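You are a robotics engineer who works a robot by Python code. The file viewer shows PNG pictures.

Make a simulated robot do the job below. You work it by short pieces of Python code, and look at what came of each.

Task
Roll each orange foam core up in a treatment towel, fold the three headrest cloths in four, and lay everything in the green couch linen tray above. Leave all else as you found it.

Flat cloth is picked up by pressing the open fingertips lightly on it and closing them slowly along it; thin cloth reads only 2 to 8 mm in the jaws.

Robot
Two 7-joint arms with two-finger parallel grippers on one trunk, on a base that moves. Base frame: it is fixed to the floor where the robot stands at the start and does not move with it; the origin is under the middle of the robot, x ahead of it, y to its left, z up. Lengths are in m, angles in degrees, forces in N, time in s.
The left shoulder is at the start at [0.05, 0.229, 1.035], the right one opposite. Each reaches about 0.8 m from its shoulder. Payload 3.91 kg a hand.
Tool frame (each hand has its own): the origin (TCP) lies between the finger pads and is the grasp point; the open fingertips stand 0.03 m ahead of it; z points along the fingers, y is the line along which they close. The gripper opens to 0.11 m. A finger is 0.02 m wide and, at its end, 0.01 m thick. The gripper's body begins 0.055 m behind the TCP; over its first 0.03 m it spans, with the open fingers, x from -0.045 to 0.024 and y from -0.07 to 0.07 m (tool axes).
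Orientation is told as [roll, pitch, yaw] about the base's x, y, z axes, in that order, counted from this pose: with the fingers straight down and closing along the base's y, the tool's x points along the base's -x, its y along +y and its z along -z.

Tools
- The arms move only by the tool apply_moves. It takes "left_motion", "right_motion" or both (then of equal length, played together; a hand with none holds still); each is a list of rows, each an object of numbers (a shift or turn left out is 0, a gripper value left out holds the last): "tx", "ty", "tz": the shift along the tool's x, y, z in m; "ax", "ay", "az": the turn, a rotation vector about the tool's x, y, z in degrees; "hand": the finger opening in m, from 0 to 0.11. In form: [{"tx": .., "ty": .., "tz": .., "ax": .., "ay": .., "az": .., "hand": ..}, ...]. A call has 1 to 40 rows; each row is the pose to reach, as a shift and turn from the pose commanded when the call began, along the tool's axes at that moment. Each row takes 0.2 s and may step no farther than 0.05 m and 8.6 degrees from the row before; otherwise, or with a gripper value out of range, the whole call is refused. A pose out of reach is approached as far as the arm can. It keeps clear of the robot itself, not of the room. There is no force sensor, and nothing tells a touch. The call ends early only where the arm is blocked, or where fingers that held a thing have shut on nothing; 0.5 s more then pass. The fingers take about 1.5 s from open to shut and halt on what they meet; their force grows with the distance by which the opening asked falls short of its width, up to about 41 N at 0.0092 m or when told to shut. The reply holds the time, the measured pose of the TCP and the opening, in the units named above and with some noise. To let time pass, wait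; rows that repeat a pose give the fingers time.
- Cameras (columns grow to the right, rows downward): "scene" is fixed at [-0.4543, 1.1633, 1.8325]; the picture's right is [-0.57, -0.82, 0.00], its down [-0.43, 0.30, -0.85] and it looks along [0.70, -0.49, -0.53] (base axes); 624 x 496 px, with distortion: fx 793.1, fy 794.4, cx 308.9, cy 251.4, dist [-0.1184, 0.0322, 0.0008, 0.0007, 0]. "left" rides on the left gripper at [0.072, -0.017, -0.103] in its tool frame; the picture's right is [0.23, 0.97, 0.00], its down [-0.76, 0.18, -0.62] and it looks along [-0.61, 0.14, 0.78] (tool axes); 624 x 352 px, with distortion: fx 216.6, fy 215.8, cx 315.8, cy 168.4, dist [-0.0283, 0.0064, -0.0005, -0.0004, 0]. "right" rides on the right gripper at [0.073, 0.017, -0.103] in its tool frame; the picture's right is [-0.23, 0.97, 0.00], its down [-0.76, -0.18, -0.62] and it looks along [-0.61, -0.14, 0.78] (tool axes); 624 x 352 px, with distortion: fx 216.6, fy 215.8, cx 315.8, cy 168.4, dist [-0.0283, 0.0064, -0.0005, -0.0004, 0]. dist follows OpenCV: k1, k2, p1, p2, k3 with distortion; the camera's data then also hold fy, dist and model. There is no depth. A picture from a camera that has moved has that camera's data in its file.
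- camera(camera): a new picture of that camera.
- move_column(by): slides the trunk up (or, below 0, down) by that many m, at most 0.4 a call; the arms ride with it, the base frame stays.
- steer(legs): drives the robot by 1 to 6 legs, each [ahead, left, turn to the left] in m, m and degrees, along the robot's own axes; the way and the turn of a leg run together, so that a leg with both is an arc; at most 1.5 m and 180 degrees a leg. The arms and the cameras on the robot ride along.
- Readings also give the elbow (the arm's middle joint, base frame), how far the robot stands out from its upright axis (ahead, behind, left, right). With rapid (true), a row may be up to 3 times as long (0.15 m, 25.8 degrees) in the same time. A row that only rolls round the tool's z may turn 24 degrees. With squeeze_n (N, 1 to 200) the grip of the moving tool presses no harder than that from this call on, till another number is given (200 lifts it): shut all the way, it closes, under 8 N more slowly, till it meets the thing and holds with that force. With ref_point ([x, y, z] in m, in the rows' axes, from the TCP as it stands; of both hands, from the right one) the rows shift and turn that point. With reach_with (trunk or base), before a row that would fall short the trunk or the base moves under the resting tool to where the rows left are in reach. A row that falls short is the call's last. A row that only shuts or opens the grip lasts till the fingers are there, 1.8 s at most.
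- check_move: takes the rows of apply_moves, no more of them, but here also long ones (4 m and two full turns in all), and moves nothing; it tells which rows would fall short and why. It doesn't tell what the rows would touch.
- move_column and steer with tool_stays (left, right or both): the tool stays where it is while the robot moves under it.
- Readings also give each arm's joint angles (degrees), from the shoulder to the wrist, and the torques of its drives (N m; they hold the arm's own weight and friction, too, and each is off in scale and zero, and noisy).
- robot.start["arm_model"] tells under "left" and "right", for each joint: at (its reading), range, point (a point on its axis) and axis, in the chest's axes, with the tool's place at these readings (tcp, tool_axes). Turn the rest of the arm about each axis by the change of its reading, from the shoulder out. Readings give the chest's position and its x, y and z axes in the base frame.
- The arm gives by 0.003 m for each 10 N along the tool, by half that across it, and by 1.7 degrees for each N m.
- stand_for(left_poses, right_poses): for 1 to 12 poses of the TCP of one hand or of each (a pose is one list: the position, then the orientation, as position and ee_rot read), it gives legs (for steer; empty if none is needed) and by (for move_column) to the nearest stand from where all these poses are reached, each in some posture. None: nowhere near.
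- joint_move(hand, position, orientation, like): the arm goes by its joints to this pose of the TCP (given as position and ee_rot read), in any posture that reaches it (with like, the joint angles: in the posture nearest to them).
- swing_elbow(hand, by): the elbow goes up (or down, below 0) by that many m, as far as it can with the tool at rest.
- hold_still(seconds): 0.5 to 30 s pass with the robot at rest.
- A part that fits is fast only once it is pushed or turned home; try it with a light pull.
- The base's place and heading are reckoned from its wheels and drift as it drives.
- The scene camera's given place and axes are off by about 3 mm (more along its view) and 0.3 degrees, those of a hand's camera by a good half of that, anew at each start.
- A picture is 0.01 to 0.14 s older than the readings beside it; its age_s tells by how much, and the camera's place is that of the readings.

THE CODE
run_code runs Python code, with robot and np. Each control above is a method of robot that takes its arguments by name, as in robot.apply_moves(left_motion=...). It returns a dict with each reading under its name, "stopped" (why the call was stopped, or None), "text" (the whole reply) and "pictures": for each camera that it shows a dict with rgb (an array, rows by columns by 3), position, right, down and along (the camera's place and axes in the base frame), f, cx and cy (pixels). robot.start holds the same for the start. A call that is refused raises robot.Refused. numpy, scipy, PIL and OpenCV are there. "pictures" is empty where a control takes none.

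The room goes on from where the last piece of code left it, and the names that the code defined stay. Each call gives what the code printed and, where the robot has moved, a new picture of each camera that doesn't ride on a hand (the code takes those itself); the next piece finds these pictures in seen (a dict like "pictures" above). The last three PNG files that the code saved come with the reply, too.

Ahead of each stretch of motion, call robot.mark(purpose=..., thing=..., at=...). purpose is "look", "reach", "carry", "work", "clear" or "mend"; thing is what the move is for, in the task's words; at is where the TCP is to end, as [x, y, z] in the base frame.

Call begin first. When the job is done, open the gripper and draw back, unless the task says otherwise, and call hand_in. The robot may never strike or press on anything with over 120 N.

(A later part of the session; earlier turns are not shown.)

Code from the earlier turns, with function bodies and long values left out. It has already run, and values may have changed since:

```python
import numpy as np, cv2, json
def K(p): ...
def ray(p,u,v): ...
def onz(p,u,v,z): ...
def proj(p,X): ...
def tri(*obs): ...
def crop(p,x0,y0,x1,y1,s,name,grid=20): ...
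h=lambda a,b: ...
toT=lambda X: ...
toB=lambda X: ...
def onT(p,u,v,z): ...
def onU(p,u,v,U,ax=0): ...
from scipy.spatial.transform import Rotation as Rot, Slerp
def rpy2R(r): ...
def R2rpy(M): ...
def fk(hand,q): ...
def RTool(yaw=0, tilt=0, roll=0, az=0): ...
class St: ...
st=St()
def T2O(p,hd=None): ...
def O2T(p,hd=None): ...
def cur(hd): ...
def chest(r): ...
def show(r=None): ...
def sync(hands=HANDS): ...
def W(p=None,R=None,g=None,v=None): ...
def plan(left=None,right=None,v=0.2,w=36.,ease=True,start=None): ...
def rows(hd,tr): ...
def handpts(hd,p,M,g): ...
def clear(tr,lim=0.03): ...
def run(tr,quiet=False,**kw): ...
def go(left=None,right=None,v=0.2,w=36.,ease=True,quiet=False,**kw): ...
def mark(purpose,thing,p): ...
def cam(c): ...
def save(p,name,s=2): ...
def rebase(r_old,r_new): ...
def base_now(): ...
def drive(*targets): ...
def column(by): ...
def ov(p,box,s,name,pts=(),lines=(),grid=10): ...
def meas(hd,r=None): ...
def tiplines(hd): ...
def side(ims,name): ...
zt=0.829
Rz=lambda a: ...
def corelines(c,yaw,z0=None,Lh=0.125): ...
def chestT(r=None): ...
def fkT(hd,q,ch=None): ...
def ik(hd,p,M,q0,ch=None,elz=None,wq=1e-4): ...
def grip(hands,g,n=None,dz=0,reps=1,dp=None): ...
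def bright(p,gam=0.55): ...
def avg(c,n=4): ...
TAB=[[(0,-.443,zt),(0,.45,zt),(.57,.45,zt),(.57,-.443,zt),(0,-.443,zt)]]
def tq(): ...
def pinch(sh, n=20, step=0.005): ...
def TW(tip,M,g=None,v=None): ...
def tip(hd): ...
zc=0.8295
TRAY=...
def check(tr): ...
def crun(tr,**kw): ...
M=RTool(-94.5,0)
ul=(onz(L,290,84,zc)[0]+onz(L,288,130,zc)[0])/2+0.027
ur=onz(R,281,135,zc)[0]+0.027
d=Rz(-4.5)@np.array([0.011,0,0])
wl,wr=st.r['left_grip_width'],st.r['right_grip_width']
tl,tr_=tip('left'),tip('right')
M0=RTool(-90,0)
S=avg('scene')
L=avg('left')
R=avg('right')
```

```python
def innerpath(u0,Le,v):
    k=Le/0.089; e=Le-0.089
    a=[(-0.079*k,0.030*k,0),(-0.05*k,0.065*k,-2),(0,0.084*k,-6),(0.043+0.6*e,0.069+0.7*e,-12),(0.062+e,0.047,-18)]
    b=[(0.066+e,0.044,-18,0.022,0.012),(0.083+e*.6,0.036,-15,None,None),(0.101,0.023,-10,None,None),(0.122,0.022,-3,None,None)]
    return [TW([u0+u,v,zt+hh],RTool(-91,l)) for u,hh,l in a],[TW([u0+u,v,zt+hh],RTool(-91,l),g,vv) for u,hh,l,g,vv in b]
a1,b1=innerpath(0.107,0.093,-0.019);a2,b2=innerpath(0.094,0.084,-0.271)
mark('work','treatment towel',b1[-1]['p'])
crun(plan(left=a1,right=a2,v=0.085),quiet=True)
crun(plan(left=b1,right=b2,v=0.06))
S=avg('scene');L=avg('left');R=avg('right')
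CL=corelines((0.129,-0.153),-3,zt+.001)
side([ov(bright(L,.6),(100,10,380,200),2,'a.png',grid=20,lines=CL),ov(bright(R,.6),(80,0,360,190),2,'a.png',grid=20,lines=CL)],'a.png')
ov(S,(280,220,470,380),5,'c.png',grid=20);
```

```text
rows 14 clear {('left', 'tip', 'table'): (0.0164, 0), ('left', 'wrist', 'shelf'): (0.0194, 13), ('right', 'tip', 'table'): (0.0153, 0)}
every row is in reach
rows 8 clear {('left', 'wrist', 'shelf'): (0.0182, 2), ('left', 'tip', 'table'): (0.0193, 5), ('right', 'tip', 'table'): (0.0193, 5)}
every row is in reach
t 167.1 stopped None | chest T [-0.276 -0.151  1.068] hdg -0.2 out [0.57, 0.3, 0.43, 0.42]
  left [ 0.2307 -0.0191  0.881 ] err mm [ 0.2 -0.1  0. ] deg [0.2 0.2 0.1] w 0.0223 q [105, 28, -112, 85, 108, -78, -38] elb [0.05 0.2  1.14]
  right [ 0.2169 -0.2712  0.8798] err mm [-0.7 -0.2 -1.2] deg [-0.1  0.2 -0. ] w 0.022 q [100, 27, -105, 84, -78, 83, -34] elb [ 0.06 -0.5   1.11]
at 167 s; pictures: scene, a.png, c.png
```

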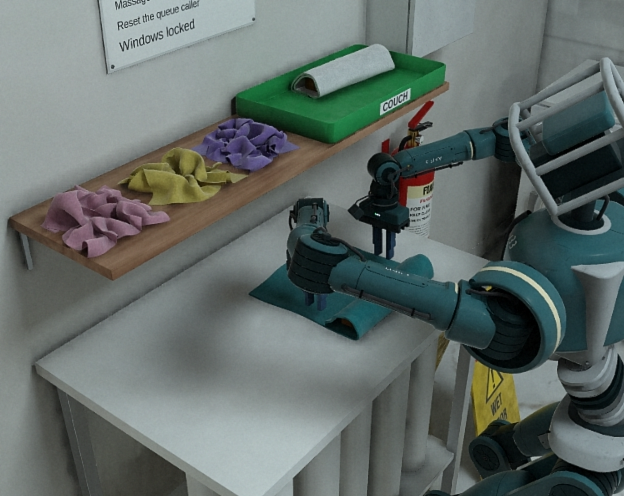

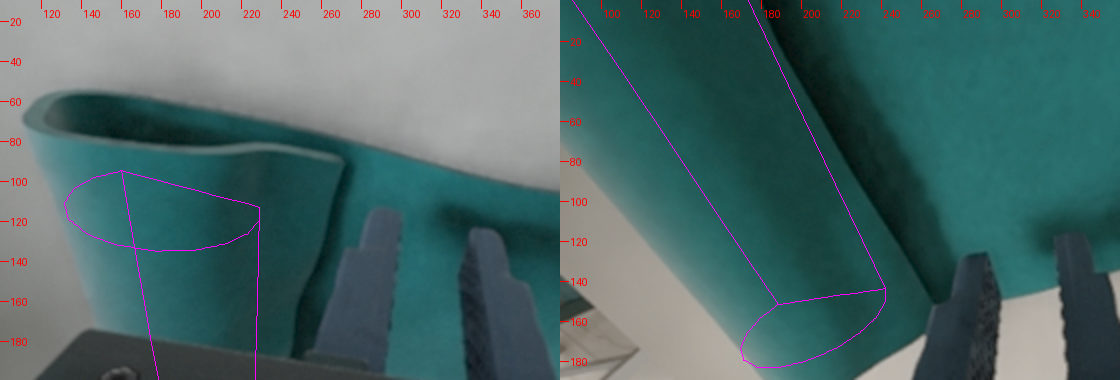

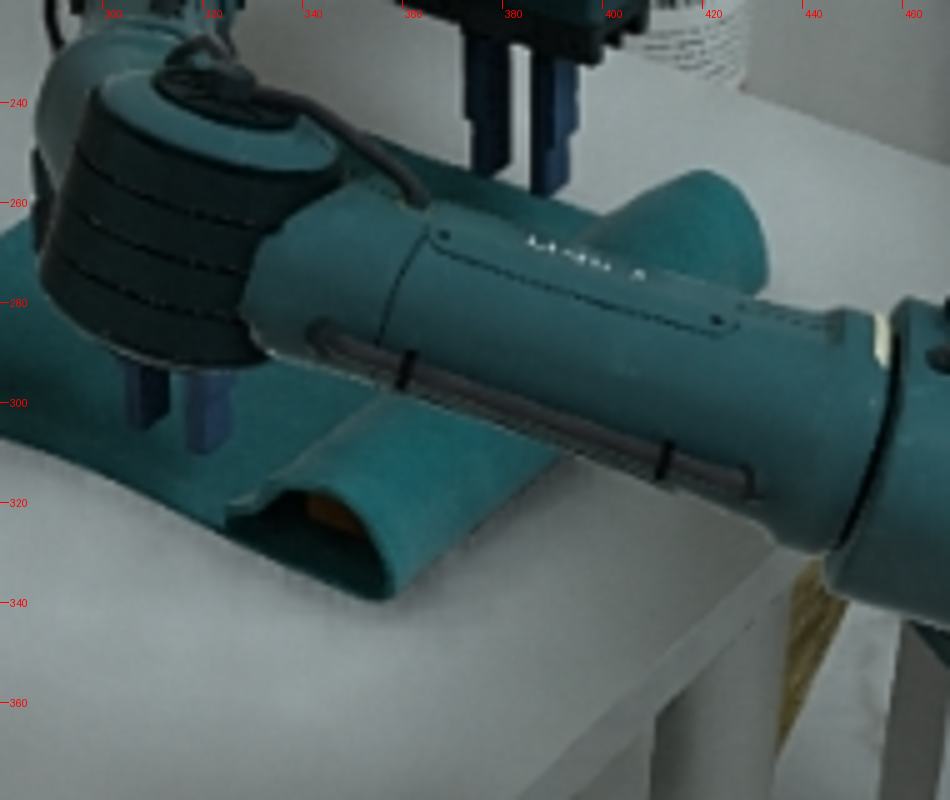

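```python
M0=RTool(-90,0)
mark('reach','treatment towel',[0.36,-0.016,0.87])
crun(plan(left=[TW([0.28,-0.018,zc+0.013],M0),TW([0.359,-0.016,zc+0.010],M0,0.032)],right=[TW([0.27,-0.272,zc+0.013],M0),TW([0.356,-0.272,zc+0.011],M0,0.032)],v=0.12))
L=avg('left');R=avg('right')
side([ov(bright(L,.7),(200,30,420,200),3,'a.png',grid=20),ov(bright(R,.7),(200,30,420,200),3,'a.png',grid=20)],'a.png')
```

```text
rows 7 clear {('left', 'tip', 'table'): (0.0105, 5), ('left', 'wrist', 'shelf'): (0.0194, 2), ('right', 'tip', 'table'): (0.0115, 6), ('right', 'wrist', 'shelf'): (0.0196, 3)}
every row is in reach
t 169.2 stopped None | chest T [-0.276 -0.151  1.068] hdg -0.2 out [0.7, 0.3, 0.32, 0.3]
  left [ 0.3597 -0.0159  0.869 ] err mm [ 0.7  0.1 -0.5] deg [ 0.3  0.3 -0.2] w 0.0313 q [95, 8, -109, 36, 108, -84, -64] elb [0.08 0.1  1.09]
  right [ 0.3542 -0.2729  0.8684] err mm [-1.8 -0.9 -2.1] deg [-0.2  0.4 -0.1] w 0.0324 q [91, 0, -102, 22, -78, 87, -69] elb [ 0.08 -0.36  1.07]
at 169 s; pictures: scene, a.png
```

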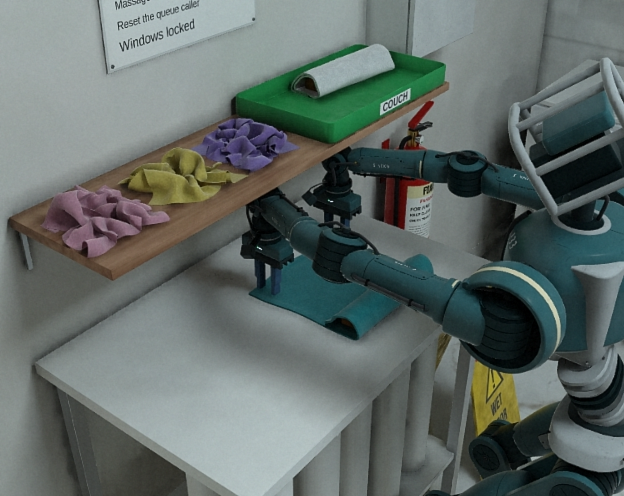

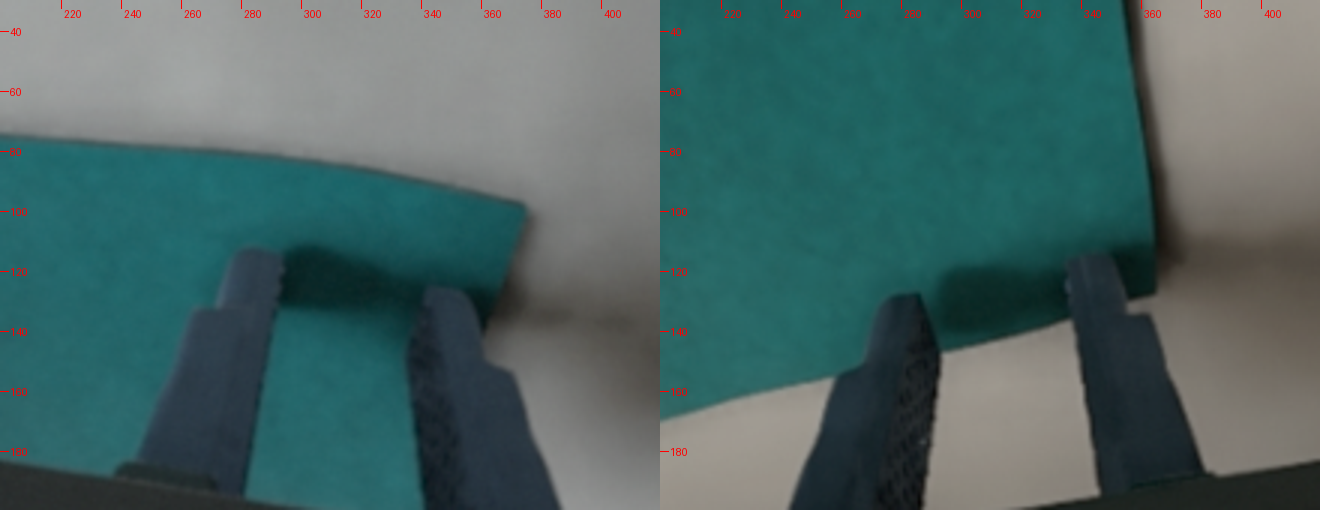

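```python
def zerr(hd): return (np.array(st.r[hd+'_position'])-st.cmd[hd][0])[2]
def touch(tg,need=0.0009,v=0.03):
    # tg: hand -> (tip, R); goes there, then on in small steps till the arm gives
    sync(tuple(tg))
    go(**{hd:[TW(p,M,v=v)] for hd,(p,M) in tg.items()},quiet=True)
    for k in range(3):
        more={hd:[W(cur(hd)[0]-[0,0,0.0018],v=v)] for hd in tg if zerr(hd)<need}
        print('press mm',{hd:(round(zerr(hd)*1000,1),round(meas(hd)[0][2],4)) for hd in tg})
        if not more: break
        go(**more,quiet=True)
mark('work','treatment towel',[0.354,-0.012,0.857])
touch({'left':([0.366,-0.012,zc-0.0025],M0),'right':([0.356,-0.269,zc-0.0035],M0)})
pinch({'left':[-0.012,0,0],'right':[-0.012,0,0]})
L=avg('left');R=avg('right')
side([ov(bright(L,.7),(200,30,420,200),3,'a.png',grid=20),ov(bright(R,.7),(200,30,420,200),3,'a.png',grid=20)],'a.png')
```

```text
press mm {'left': (np.float64(2.0), np.float64(0.859)), 'right': (np.float64(2.7), np.float64(0.8587))}
t 172.4 stopped None | chest T [-0.276 -0.151  1.067] hdg -0.2 out [0.69, 0.3, 0.34, 0.31]
  left [ 0.3544 -0.0123  0.8596] err mm [ 0.4 -0.3  2.6] deg [-0.4 -0.5  0.4] w 0.004 q [96, 10, -112, 41, 110, -80, -61] elb [0.08 0.11 1.09]
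  right [ 0.3444 -0.2681  0.8587] err mm [0.4 0.9 2.7] deg [ 0.2 -0.7 -0. ] w 0.0043 q [92, 5, -103, 34, -79, 84, -62] elb [ 0.08 -0.39  1.07]
at 172 s; pictures: scene, a.png
```

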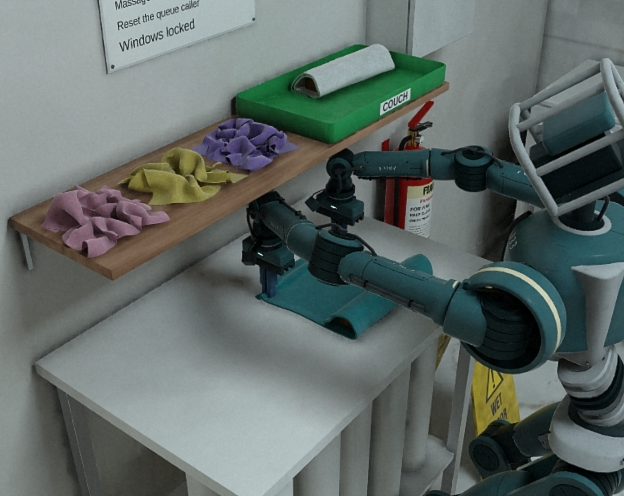

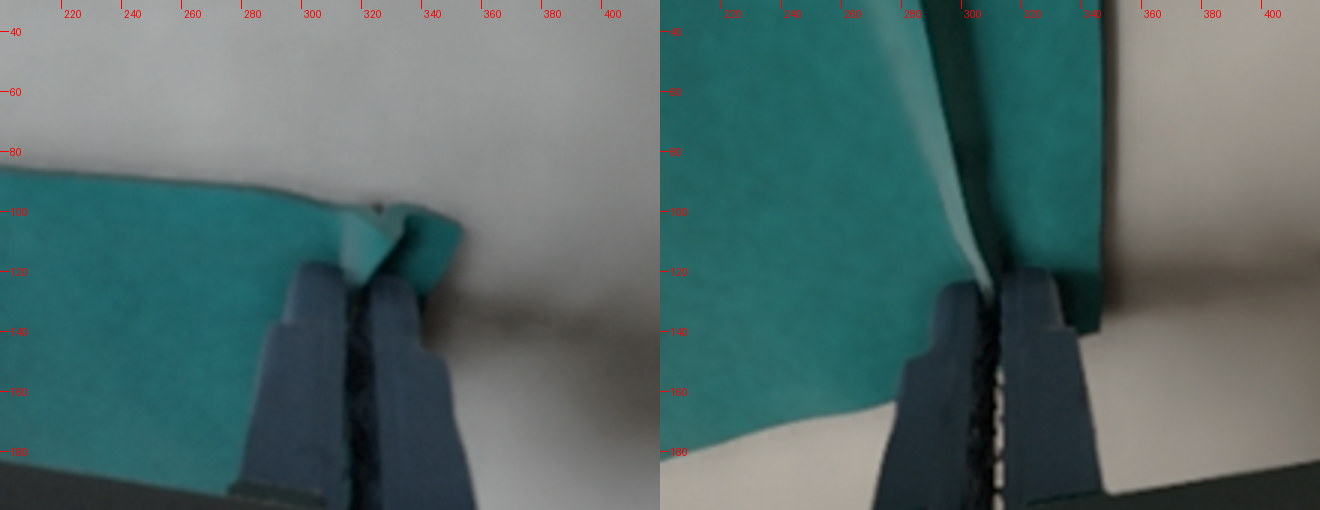

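```python
def outerpath(uc,u1,v,dv,uf):
    pts=[(u1-0.016,0.015,10,0),(u1-0.056,0.045,20,.1),(uc+0.097,0.095,24,.3),(uc+0.027,0.128,22,.5),(uc-0.028,0.122,16,.7),(uc-0.064,0.093,10,.9),(uf+0.002,0.045,5,1),(uf,0.013,2,1)]
    return [TW([u,v+dv*k,zt+hh],RTool(-90,a)) for u,hh,a,k in pts]
tr=plan(left=outerpath(0.135,0.354,-0.012,0.004,0.046),right=outerpath(0.122,0.344,-0.269,0.006,0.031),v=0.1)
mark('work','treatment towel',tr['left'][-1][0])
crun(tr)
S=avg('scene');L=avg('left');R=avg('right')
side([ov(bright(L,.6),(270,20,500,200),3,'a.png',grid=20,lines=CL),ov(bright(R,.6),(270,0,540,180),3,'a.png',grid=20,lines=CL)],'a.png')
```

```text
rows 23 clear {('left', 'tip', 'table'): (0.0034, 0), ('left', 'wrist', 'shelf'): (0.0197, 1), ('right', 'tip', 'table'): (0.0028, 0), ('right', 'wrist', 'shelf'): (0.0198, 1)}
every row is in reach
t 177.5 stopped None | chest T [-0.276 -0.151  1.068] hdg -0.2 out [0.37, 0.3, 0.49, 0.47]
  left [ 0.0446 -0.0098  0.8707] err mm [-0.3 -1.8 -1.3] deg [-0.2 -0.5  0.2] w 0.0036 q [118, 41, -122, 134, 95, -67, -3] elb [-0.    0.27  1.18]
  right [ 0.0302 -0.263   0.871 ] err mm [ 0.2 -0.  -1. ] deg [ 0.1 -0.3 -0.1] w 0.004 q [109, 37, -111, 131, -87, 73, 2] elb [ 0.02 -0.55  1.14]
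at 177 s; pictures: scene, a.png
```

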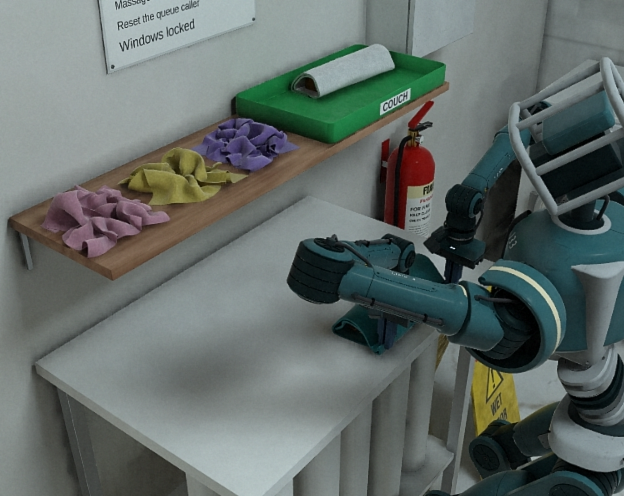

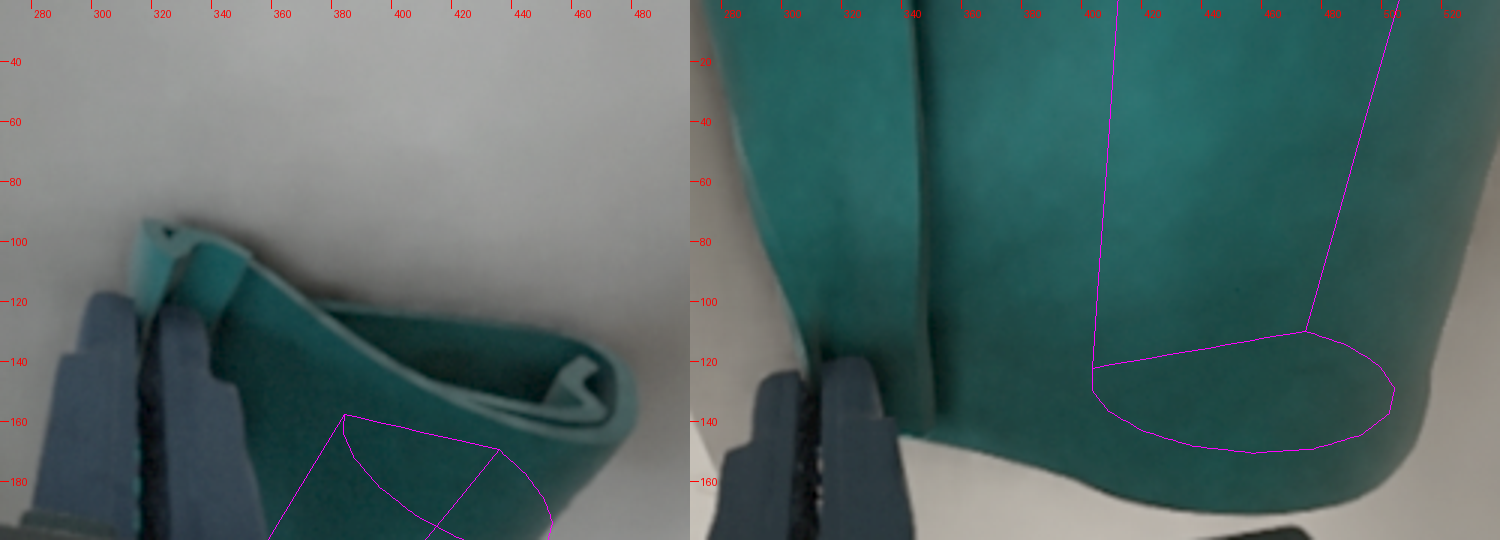

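```python
Ma=RTool(-90,2);Mb=RTool(-90,-5);Mc=RTool(-90,-10)
mark('work','treatment towel',[-0.02,-0.01,0.875])
tr=plan(left=[TW([0.042,-0.008,zt+0.012],Ma,0.02,v=0.012),TW([0.012,-0.008,zt+0.011],Mb),TW([-0.022,-0.008,zt+0.018],Mc)],
   right=[TW([0.027,-0.263,zt+0.012],Ma,0.02,v=0.012),TW([-0.003,-0.263,zt+0.011],Mb),TW([-0.037,-0.263,zt+0.018],Mc)],v=0.06)
crun(tr,quiet=True)
Mr=RTool(-92.5,0)
tr=plan(left=[TW([-0.02,0.04,zt+0.07],Mb),TW([0.01,0.13,zt+0.11],M0)],right=[TW([0.02,-0.235,zt+0.07],Mb,0.06),TW([0.128,-0.150,zt+0.075],Mr,0.10)],v=0.16)
mark('reach','rolled treatment towel',[0.13,-0.15,0.868])
crun(tr)
S=avg('scene');L=avg('left');R=avg('right')
ov(bright(R,.7),(100,0,520,230),2,'a.png',grid=20,lines=CL);ov(bright(L,.7),(250,90,520,260),3,'b.png',grid=20,lines=CL);
```

```text
rows 8 clear {('left', 'tip', 'table'): (0.0092, 4), ('right', 'tip', 'table'): (0.0092, 4)}
every row is in reach
rows 8 clear {('left', 'tip', 'table'): (0.0265, 0), ('right', 'tip', 'table'): (0.0279, 0)}
every row is in reach
t 181.7 stopped None | chest T [-0.276 -0.151  1.067] hdg -0.2 out [0.48, 0.3, 0.59, 0.34]
  left [0.0085 0.1292 0.9673] err mm [-1.5 -0.8 -1.7] deg [-0.1 -0.1  0.2] w 0.0198 q [134, 78, -115, 138, 110, -96, -30] elb [-0.16  0.38  1.12]
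  right [ 0.1279 -0.1498  0.9336] err mm [-0.1  0.2 -0.4] deg [ 0.   0.1 -0.1] w 0.1001 q [110, 14, -103, 96, -72, 80, -10] elb [ 0.06 -0.44  1.17]
at 182 s; pictures: scene, a.png, b.png
```

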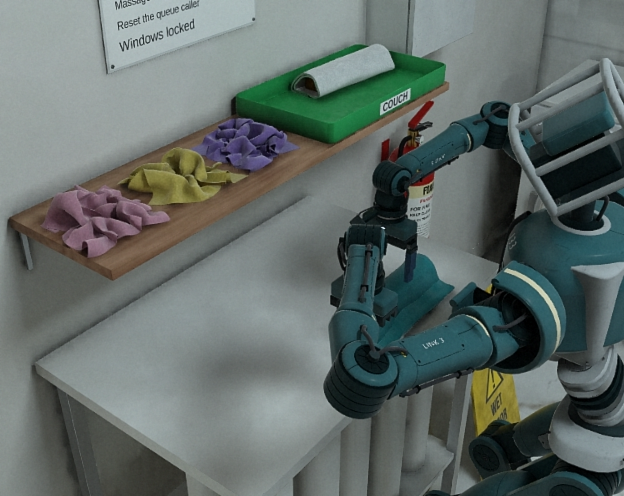

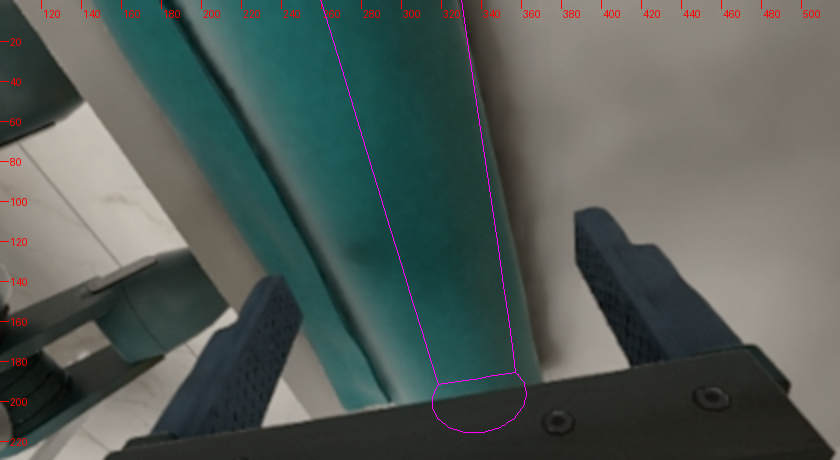

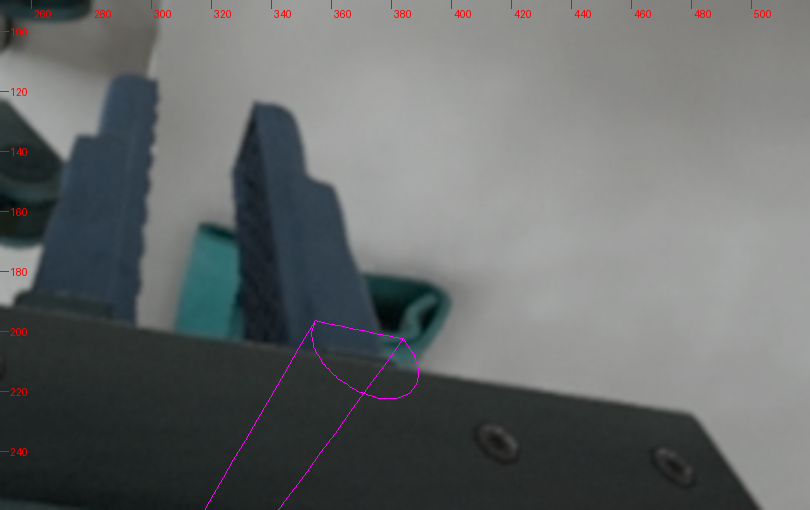

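```python
print([onz(R,*q,zt+0.02) for q in((333,0),(355,110),(370,190))],'hem',onz(R,235,80,zt+.006),onz(R,200,80,zt+.002))
Mr=RTool(-91,0)
go(right=[TW([0.126,-0.148,zt+0.03],Mr),TW([0.126,-0.148,zt+0.008],Mr,v=0.05)],v=0.12,quiet=True)
p=cur('right')[0]
run({'right':[(p,Mr,0.0)]},squeeze_n=12)
mark('carry','rolled treatment towel',[0.12,-0.15,0.99])
go(right=[TW([0.126,-0.148,zt+0.02],Mr,v=0.03),TW([0.12,-0.148,zt+0.125],Mr)],v=0.1)
R=avg('right');S=avg('scene');L=avg('left')
side([ov(bright(R,.7),(180,0,450,210),2,'a.png',grid=20),ov(bright(L,.7),(250,120,470,260),3,'a.png',grid=20)],'a.png')
ov(bright(S,.8),(320,170,480,330),5,'b.png',grid=20);
```

```text
[array([ 0.1596, -0.0821,  0.849 ]), array([ 0.1609, -0.166 ,  0.849 ]), array([ 0.1619, -0.272 ,  0.849 ])] hem [ 0.0624 -0.1148  0.835 ] [ 0.0295 -0.1065  0.831 ]
t 186.0 stopped None | chest T [-0.276 -0.151  1.067] hdg -0.2 out [0.47, 0.3, 0.59, 0.34]
  left [0.0085 0.1289 0.9671] err mm [-1.5 -1.1 -1.9] deg [ 0.  -0.1  0.2] w 0.0198 q [134, 78, -115, 138, 110, -96, -30] elb [-0.16  0.38  1.12]
  right [ 0.1259 -0.1478  0.8672] err mm [-0.1  0.2  0.2] deg [ 0.1 -0.   0. ] w 0.0666 q [103, 13, -108, 97, -78, 74, -9] elb [ 0.07 -0.43  1.13]
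t 188.4 stopped None | chest T [-0.276 -0.151  1.068] hdg -0.2 out [0.47, 0.3, 0.59, 0.34]
  left [0.0086 0.1289 0.967 ] err mm [-1.4 -1.1 -2. ] deg [ 0.  -0.1  0.2] w 0.0198 q [134, 78, -115, 138, 109, -96, -30] elb [-0.16  0.38  1.12]
  right [ 0.1198 -0.1476  0.9843] err mm [-0.2  0.4  0.3] deg [ 0.1 -0.   0. ] w 0.0666 q [114, 14, -99, 95, -67, 85, -11] elb [ 0.05 -0.44  1.19]
at 189 s; pictures: scene, a.png, b.png
```

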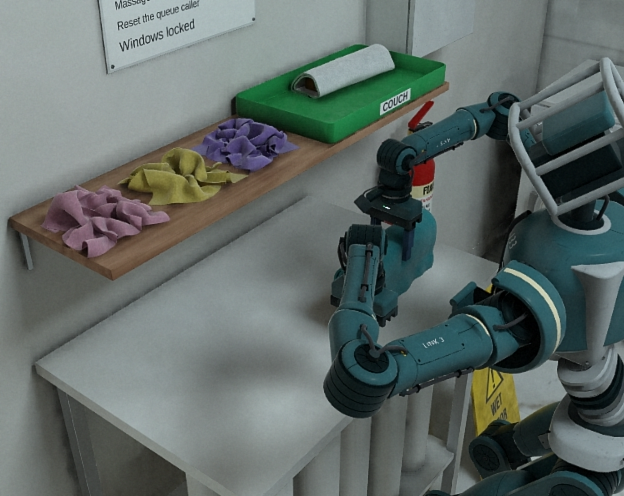

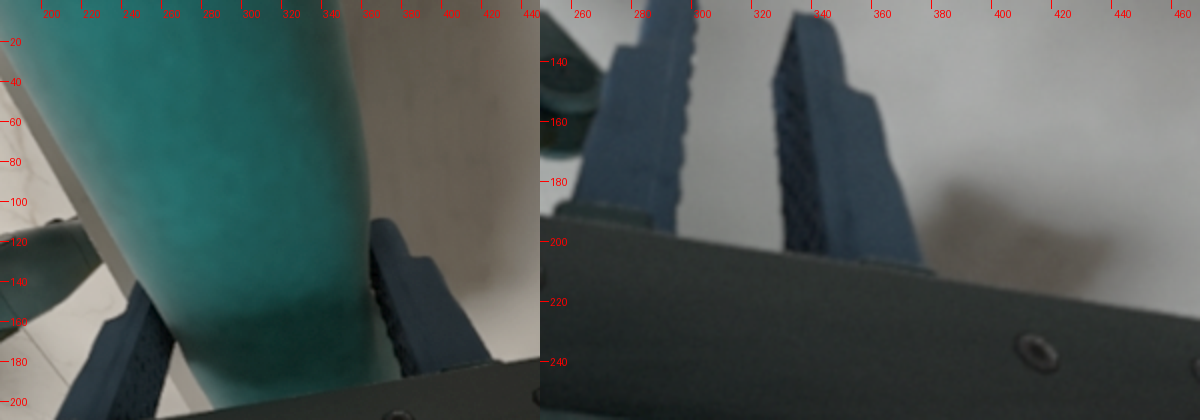

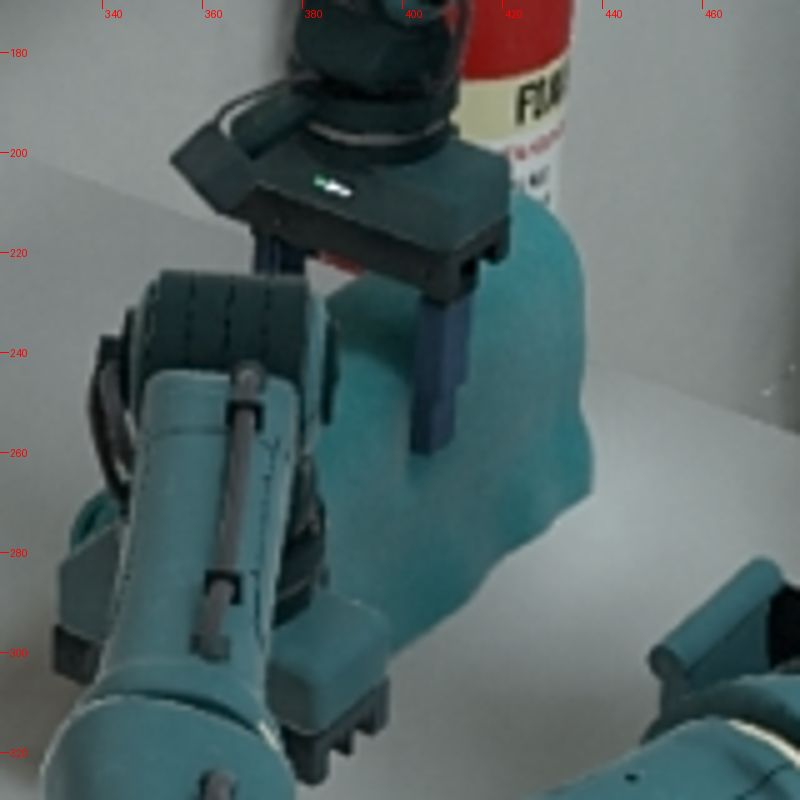

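```python
mark('carry','rolled treatment towel',[0.245,-0.49,1.256])
column(0.21)
tr=plan(right=[TW([0.10,-0.24,1.195],RTool(-145,3)),TW([0.13,-0.38,1.215],RTool(-210,10)),TW([0.235,-0.488,1.228],RTool(-272,20))],w=41)
crun(tr)
S=avg('scene');R=avg('right')
ov(bright(R,.7),(0,0,624,260),2,'a.png',grid=50,lines=TAB+TRAY)
ov(bright(S,.8),(280,0,500,180),5,'c.png',grid=20,lines=corelines((0.235,-0.488),0,1.222,0.15)+tiplines('right'));
```

```text
t 191.8 stopped None | chest T [-0.275 -0.151  1.278] hdg -0.2 out [0.47, 0.3, 0.59, 0.34]
  left [0.0089 0.1289 1.1763] err mm [-1.4 -1.1 -2. ] deg [-0.1 -0.1  0.2] w 0.0198 q [137, 78, -118, 138, 110, -95, -30] elb [-0.16  0.38  1.33]
  right [ 0.1204 -0.1478  1.193 ] err mm [-0.2  0.4  0.3] deg [ 0.1 -0.  -0. ] w 0.0666 q [114, 14, -99, 95, -67, 85, -11] elb [ 0.05 -0.44  1.4 ]
rows 24 clear {}
right hand would fall short: row 24 (row 24: joint 7 at its end (1 is at the shoulder); short by 0.001 m and 60.0 degrees; another posture of the arm reaches the last pose; with reach_with the robot looks for a place from which the rows are in reach)
Traceback (most recent call last):
  File "code69", line 5, in <module>
    crun(tr)
    ~~~~^^^^
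  File "code48", line 8, in crun
    if not check(tr): raise RuntimeError('not in reach')
                      ^^^^^^^^^^^^^^^^^^^^^^^^^^^^^^^^^^
RuntimeError: not in reach
at 192 s; pictures: scene
```

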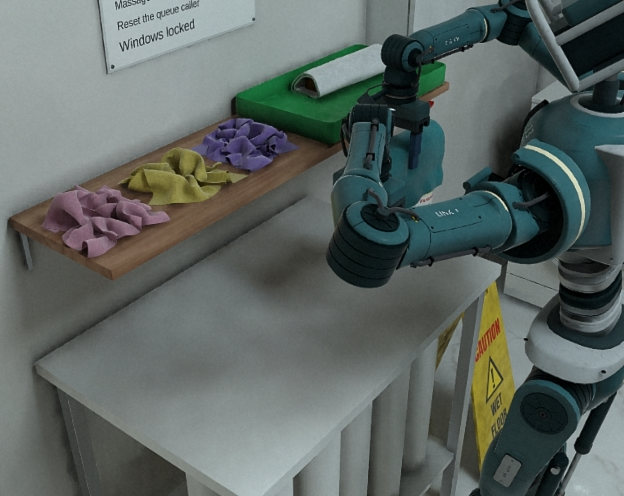

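```python
def simq(hd,tr,q0=None,ch=None,every=3):
    q=np.array(q0 if q0 is not None else st.r[hd+'_joint angles'],float); out=[]
    for i,(p,M,g) in enumerate(tr[hd]):
        q,e,pts=ik(hd,p,M,q,ch,wq=3e-4); out.append((q,e,pts[3]))
    for i in list(range(0,len(out),every))+[len(out)-1]: print('  ',i,out[i][0].round(0).astype(int).tolist(),round(out[i][1],4),out[i][2].round(2))
    return out[-1][0]
simq('right',tr,every=6)
for ln,u in ((12,0.235),(8,0.235),(15,0.25)):
    tr=plan(right=[TW([0.11,-0.26,1.195],RTool(-145,3)),TW([0.14,-0.41,1.215],RTool(-210,8)),TW([u,-0.488,1.228],RTool(-270,ln)),TW([0.37,-0.488,1.222],RTool(-270,17)),TW([0.39,-0.488,1.18],RTool(-268,18))],w=41)
    check(tr)
```

```text
0 [115, 15, -100, 97, -67, 85, -7] 0.0 [ 0.05 -0.44  1.4 ]
   6 [125, 30, -105, 110, -63, 83, 37] 0.0 [ 0.   -0.52  1.43]
   12 [134, 47, -114, 115, -66, 83, 71] 0.0 [-0.06 -0.6   1.43]
   18 [138, 58, -121, 109, -73, 82, 102] 0.0 [-0.1  -0.63  1.41]
   23 [136, 56, -124, 95, -77, 77, 124] 0.0 [-0.09 -0.63  1.4 ]
rows 28 clear {('right', 'tip', 'trayF'): (0.0282, 24), ('right', 'tip', 'shelf'): (0.0258, 27)}
every row is in reach
rows 28 clear {('right', 'tip', 'trayF'): (0.0283, 24), ('right', 'tip', 'shelf'): (0.0258, 27)}
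every row is in reach
rows 28 clear {('right', 'tip', 'trayF'): (0.0286, 24), ('right', 'tip', 'shelf'): (0.0258, 27)}
every row is in reach
at 192 s; pictures: scene
```

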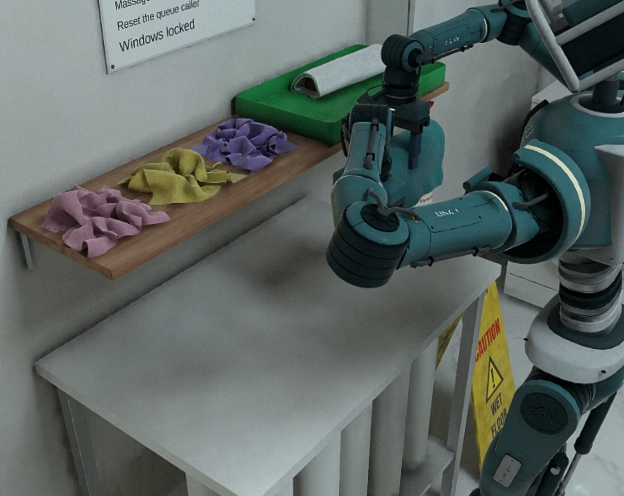

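```python
def rows(hd,tr):
    p0,M0_,g0=st.cmd[hd]; o=[]; gl=g0; prev=np.zeros(3)
    for p,M,g in tr:
        t=M0_.T@(T2O(p,hd)-p0); a=np.degrees(Rot.from_matrix(M0_.T@st.Rc@M).as_rotvec()); n=np.linalg.norm(a)
        if n>90:
            b=a*(1-360/n)
            if np.linalg.norm(b-prev)<np.linalg.norm(a-prev): a=b
        prev=a
        d=dict(tx=float(t[0]),ty=float(t[1]),tz=float(t[2]),ax=float(a[0]),ay=float(a[1]),az=float(a[2]))
        if abs(g-gl)>1e-6: d['hand']=float(np.clip(g,0,0.11)); gl=g
        o.append(d)
    return o
tr=plan(right=[TW([0.11,-0.26,1.195],RTool(-145,3)),TW([0.14,-0.41,1.215],RTool(-210,8)),TW([0.235,-0.488,1.228],RTool(-268,13))],w=41)
crun(tr)
S=avg('scene');R=avg('right')
ov(bright(R,.7),(0,0,624,260),2,'a.png',grid=50,lines=TAB+TRAY)
ov(bright(S,.8),(300,0,520,180),5,'c.png',grid=20,lines=corelines((0.235,-0.488),0,1.222,0.15)+tiplines('right'));
```

```text
rows 23 clear {}
every row is in reach
t 196.9 stopped None | chest T [-0.276 -0.151  1.279] hdg -0.2 out [0.57, 0.3, 0.59, 0.54]
  left [0.0089 0.1289 1.1769] err mm [-1.4 -1.1 -1.4] deg [ 0.  -0.1  0.2] w 0.0198 q [137, 78, -118, 138, 110, -95, -30] elb [-0.16  0.38  1.33]
  right [ 0.2273 -0.488   1.2577] err mm [-1.   0.   0.5] deg [ 0.2 -0.3  0.1] w 0.0673 q [133, 52, -122, 88, -72, 83, 117] elb [-0.07 -0.62  1.41]
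at 197 s; pictures: scene, a.png, c.png
```

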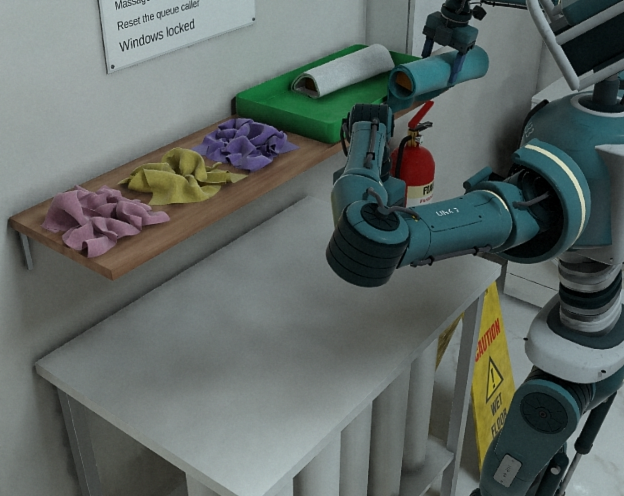

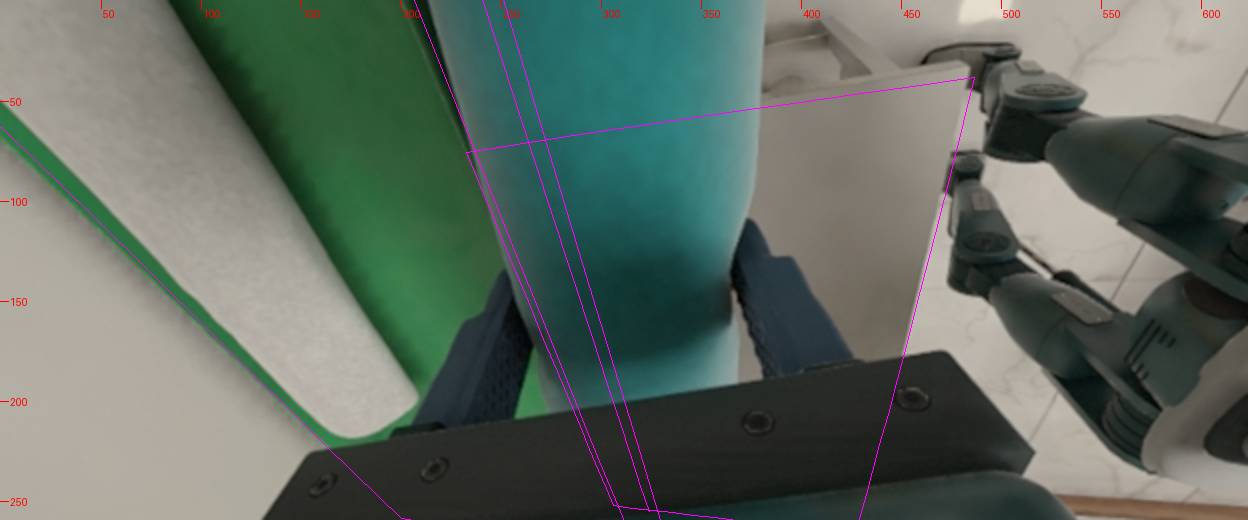

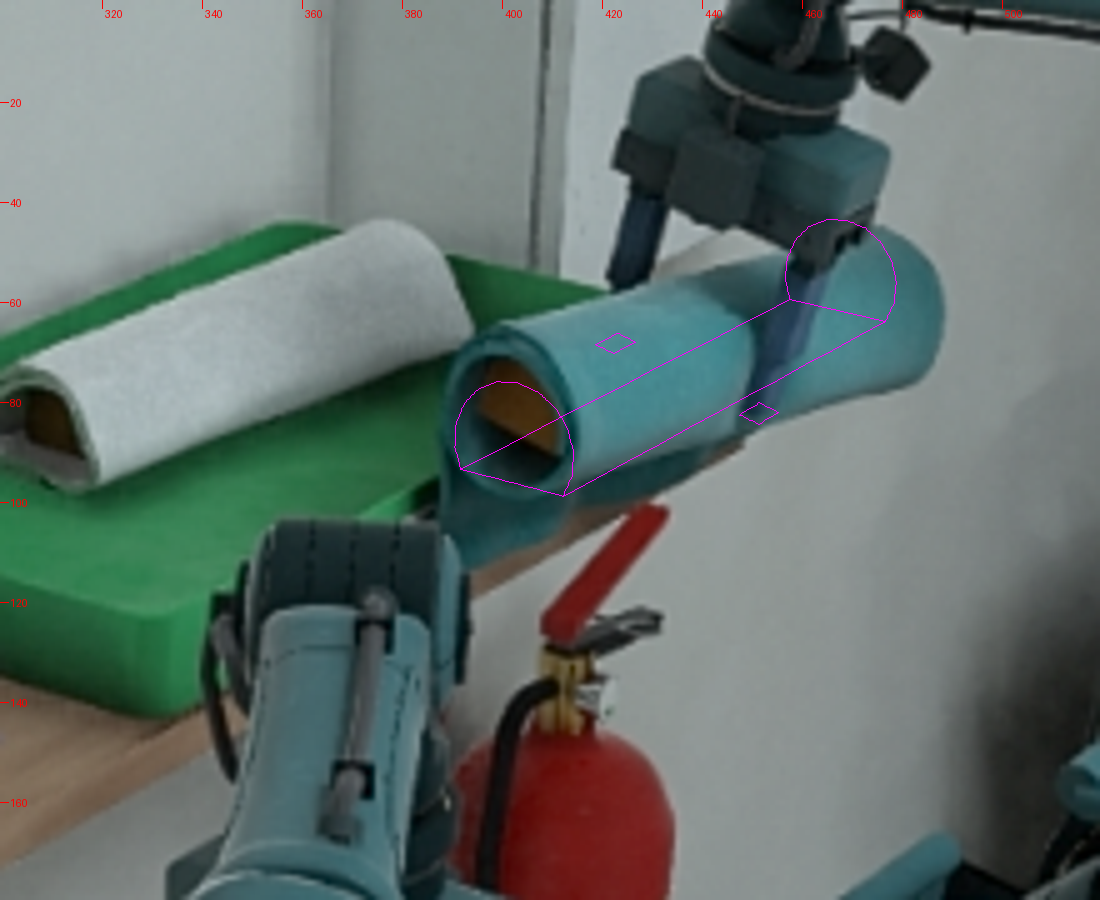

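```python
Mq=Rz(4)@RTool(-268,16)
tr=plan(right=[TW([0.365,-0.476,1.224],Mq,v=0.12),TW([0.388,-0.476,1.188],Mq,v=0.06)],w=41,v=0.15)
mark('carry','rolled treatment towel',[0.383,-0.476,1.203])
crun(tr)
S=avg('scene');R=avg('right')
ov(bright(R,.7),(0,0,624,260),2,'a.png',grid=50,lines=TRAY)
ov(bright(S,.8),(280,10,470,150),6,'c.png',grid=20,lines=corelines((0.39,-0.485),0,1.158,0.15)+tiplines('right'));
```

```text
rows 10 clear {('right', 'tip', 'trayF'): (0.0276, 2)}
every row is in reach
t 199.4 stopped None | chest T [-0.276 -0.151  1.279] hdg -0.2 out [0.72, 0.3, 0.59, 0.43]
  left [0.009  0.1289 1.177 ] err mm [-1.3 -1.1 -1.3] deg [ 0.  -0.1  0.2] w 0.0198 q [137, 78, -118, 138, 110, -95, -30] elb [-0.16  0.38  1.33]
  right [ 0.379  -0.4757  1.2182] err mm [-0.8  0.8  1.4] deg [-0.  -0.2  0.3] w 0.067 q [110, 27, -116, 38, -67, 78, 92] elb [ 0.04 -0.51  1.37]
at 199 s; pictures: scene, a.png, c.png
```

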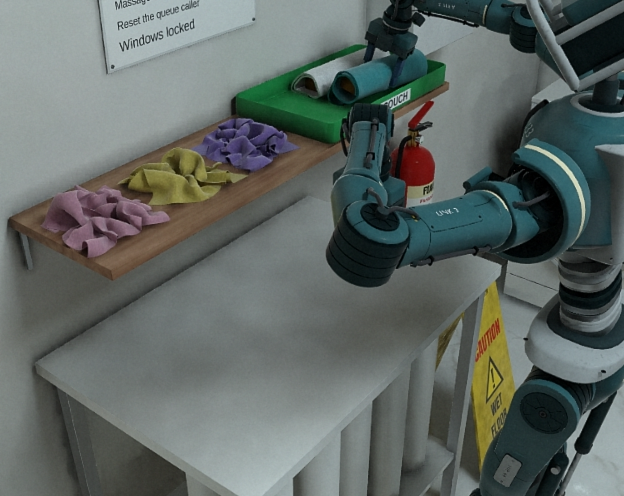

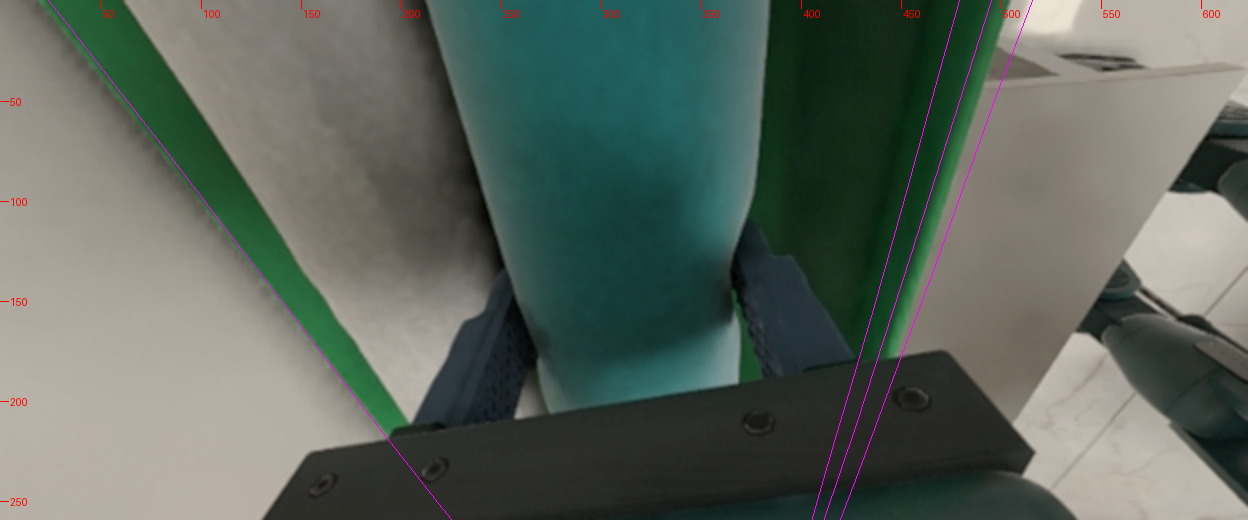

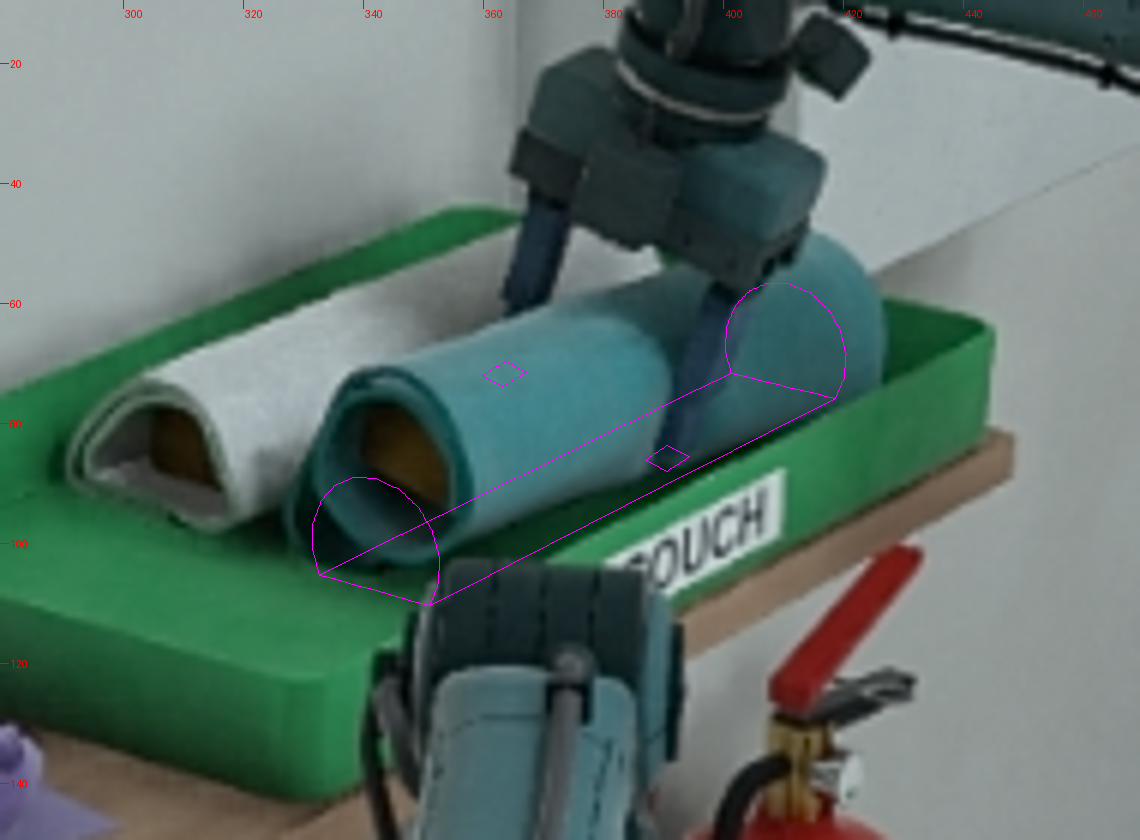

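```python
Mq=Rz(4)@RTool(-268,14,-2)
print('left end goes',(Mq@RTool(-264,14).T@np.array([0,0.15,0]))[2])
go(right=[TW([0.398,-0.478,1.173],Mq)],v=0.03,w=15,quiet=True)
S1=avg('scene')
mark('clear','rolled treatment towel',[0.24,-0.35,1.30])
p=cur('right')[0]
run({'right':[(p+[0,0,0.001],Mq,0.088)]},quiet=True)
go(right=[W(p-Mq[:,2]*0.07,v=0.1),TW([0.33,-0.42,1.27],RTool(-250,20))])
S=avg('scene');R=avg('right')
ov(bright(R,.7),(0,0,624,260),2,'a.png',grid=50,lines=TRAY)
side([ov(bright(S1,.8),(280,30,450,130),4,'c.png',grid=20),ov(bright(S,.8),(280,30,450,130),4,'c.png',grid=20)],'c.png')
```

```text
left end goes -0.0026923717642183495
t 203.6 stopped None | chest T [-0.276 -0.151  1.278] hdg -0.2 out [0.67, 0.3, 0.59, 0.46]
  left [0.0087 0.1287 1.1771] err mm [-1.6 -1.3 -1.2] deg [ 0.  -0.1  0.2] w 0.0198 q [137, 78, -118, 138, 110, -95, -30] elb [-0.16  0.38  1.33]
  right [ 0.3178 -0.4196  1.3   ] err mm [-1.9  0.4  1.8] deg [ 0.  -0.3  0.1] w 0.0882 q [126, 34, -118, 66, -70, 79, 97] elb [-0.01 -0.54  1.43]
at 204 s; pictures: scene, a.png, c.png
```

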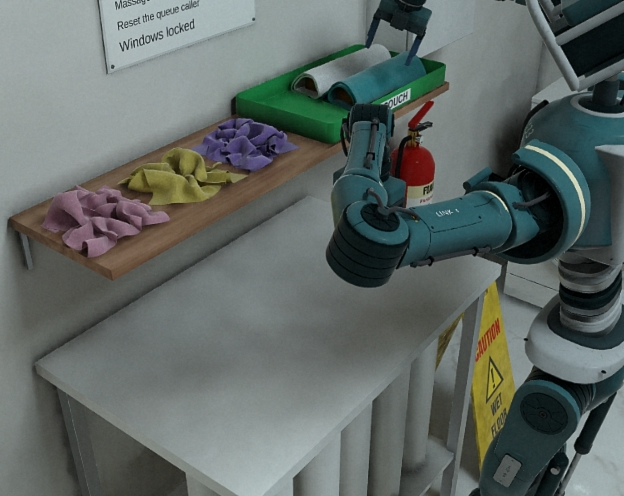

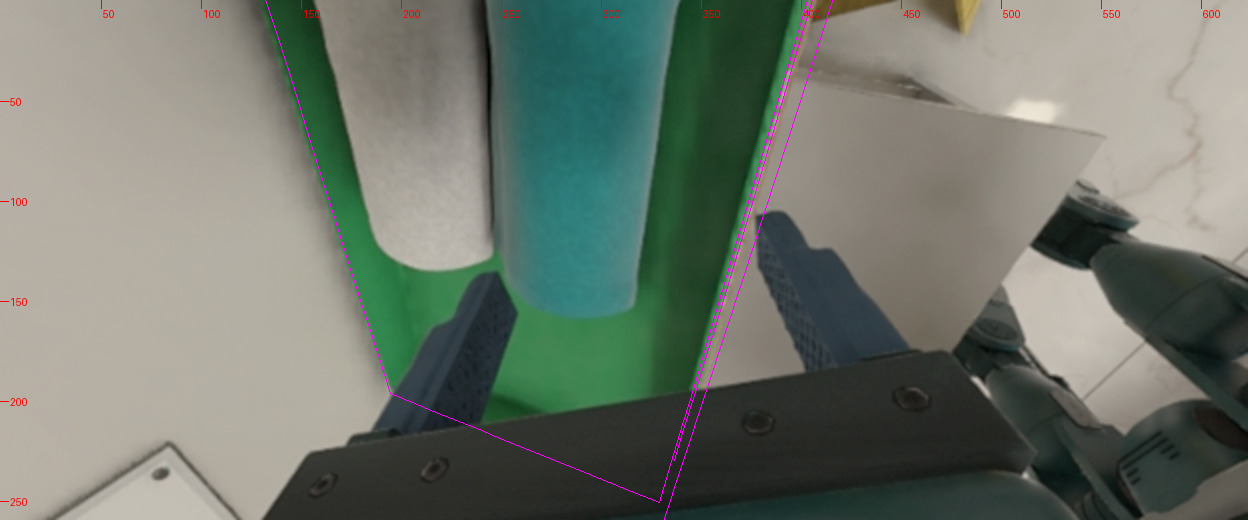

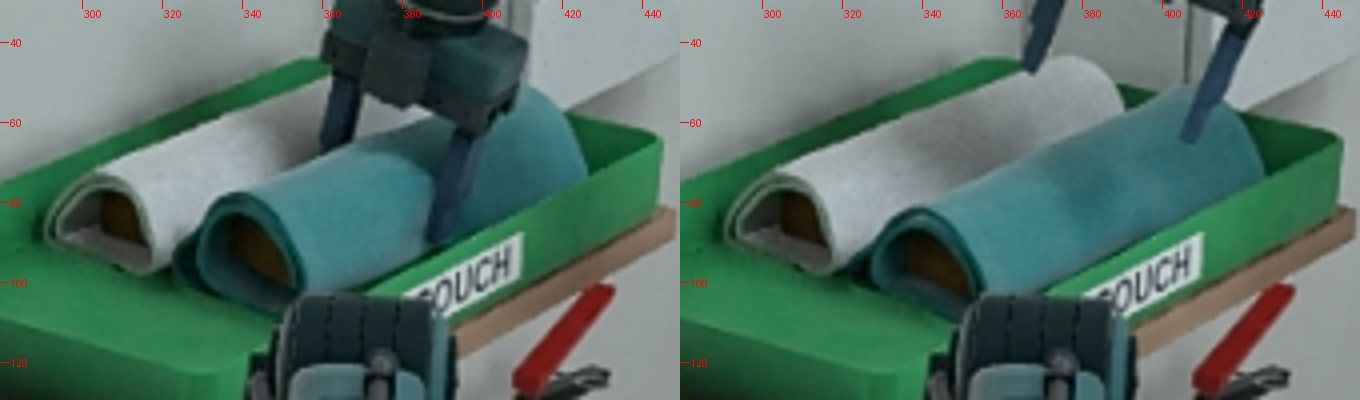

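```python
print('teal left end',onz(R,290,158,1.205),onz(R,316,150,1.17),'white',onz(R,218,134,1.2))
sync()
zs=1.150
def RD(yaw,lean,az): return RTool(yaw,lean,0,az)
Rl=RD(-40,18,-40);Rr=RD(-140,22,40)
tr=plan(left=[TW([0.14,0.11,1.215],RD(-70,12,-40),0.032),TW([0.335,0.055,1.225],Rl)],right=[TW([0.32,-0.29,1.255],RD(-195,21,20),0.05),TW([0.33,-0.135,1.225],Rr,0.032)],w=41)
mark('reach','headrest cloth',[0.35,0.03,1.18])
crun(tr,squeeze_n=20)
S=avg('scene');R=avg('right');L=avg('left')
ov(bright(L,.7),(100,0,520,230),3,'a.png',grid=20,lines=TRAY);ov(bright(R,.7),(100,0,520,230),3,'b.png',grid=20,lines=TRAY)
ov(bright(S,.8),(180,80,350,200),7,'c.png',grid=10,lines=tiplines('left')+tiplines('right'));
```

```text
teal left end [ 0.376 -0.338  1.205] [ 0.3551 -0.3364  1.17  ] white [ 0.485  -0.3349  1.2   ]
rows 15 clear {('right', 'tip', 'trayL'): (0.0259, 14)}
every row is in reach
t 207.3 stopped None | chest T [-0.276 -0.151  1.278] hdg -0.2 out [0.67, 0.3, 0.45, 0.31]
  left [0.3281 0.0611 1.2542] err mm [0.2 0.1 0.7] deg [-0.1  0.1  0.1] w 0.0328 q [120, 33, -113, 67, 118, -76, -11] elb [0.01 0.23 1.4 ]
  right [ 0.3222 -0.1426  1.2525] err mm [ 0.8 -0.4 -0.3] deg [ 0.1  0.1 -0.1] w 0.0328 q [111, 6, -100, 53, -71, 74, 7] elb [ 0.06 -0.39  1.39]
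at 207 s; pictures: scene, a.png, b.png, c.png
```

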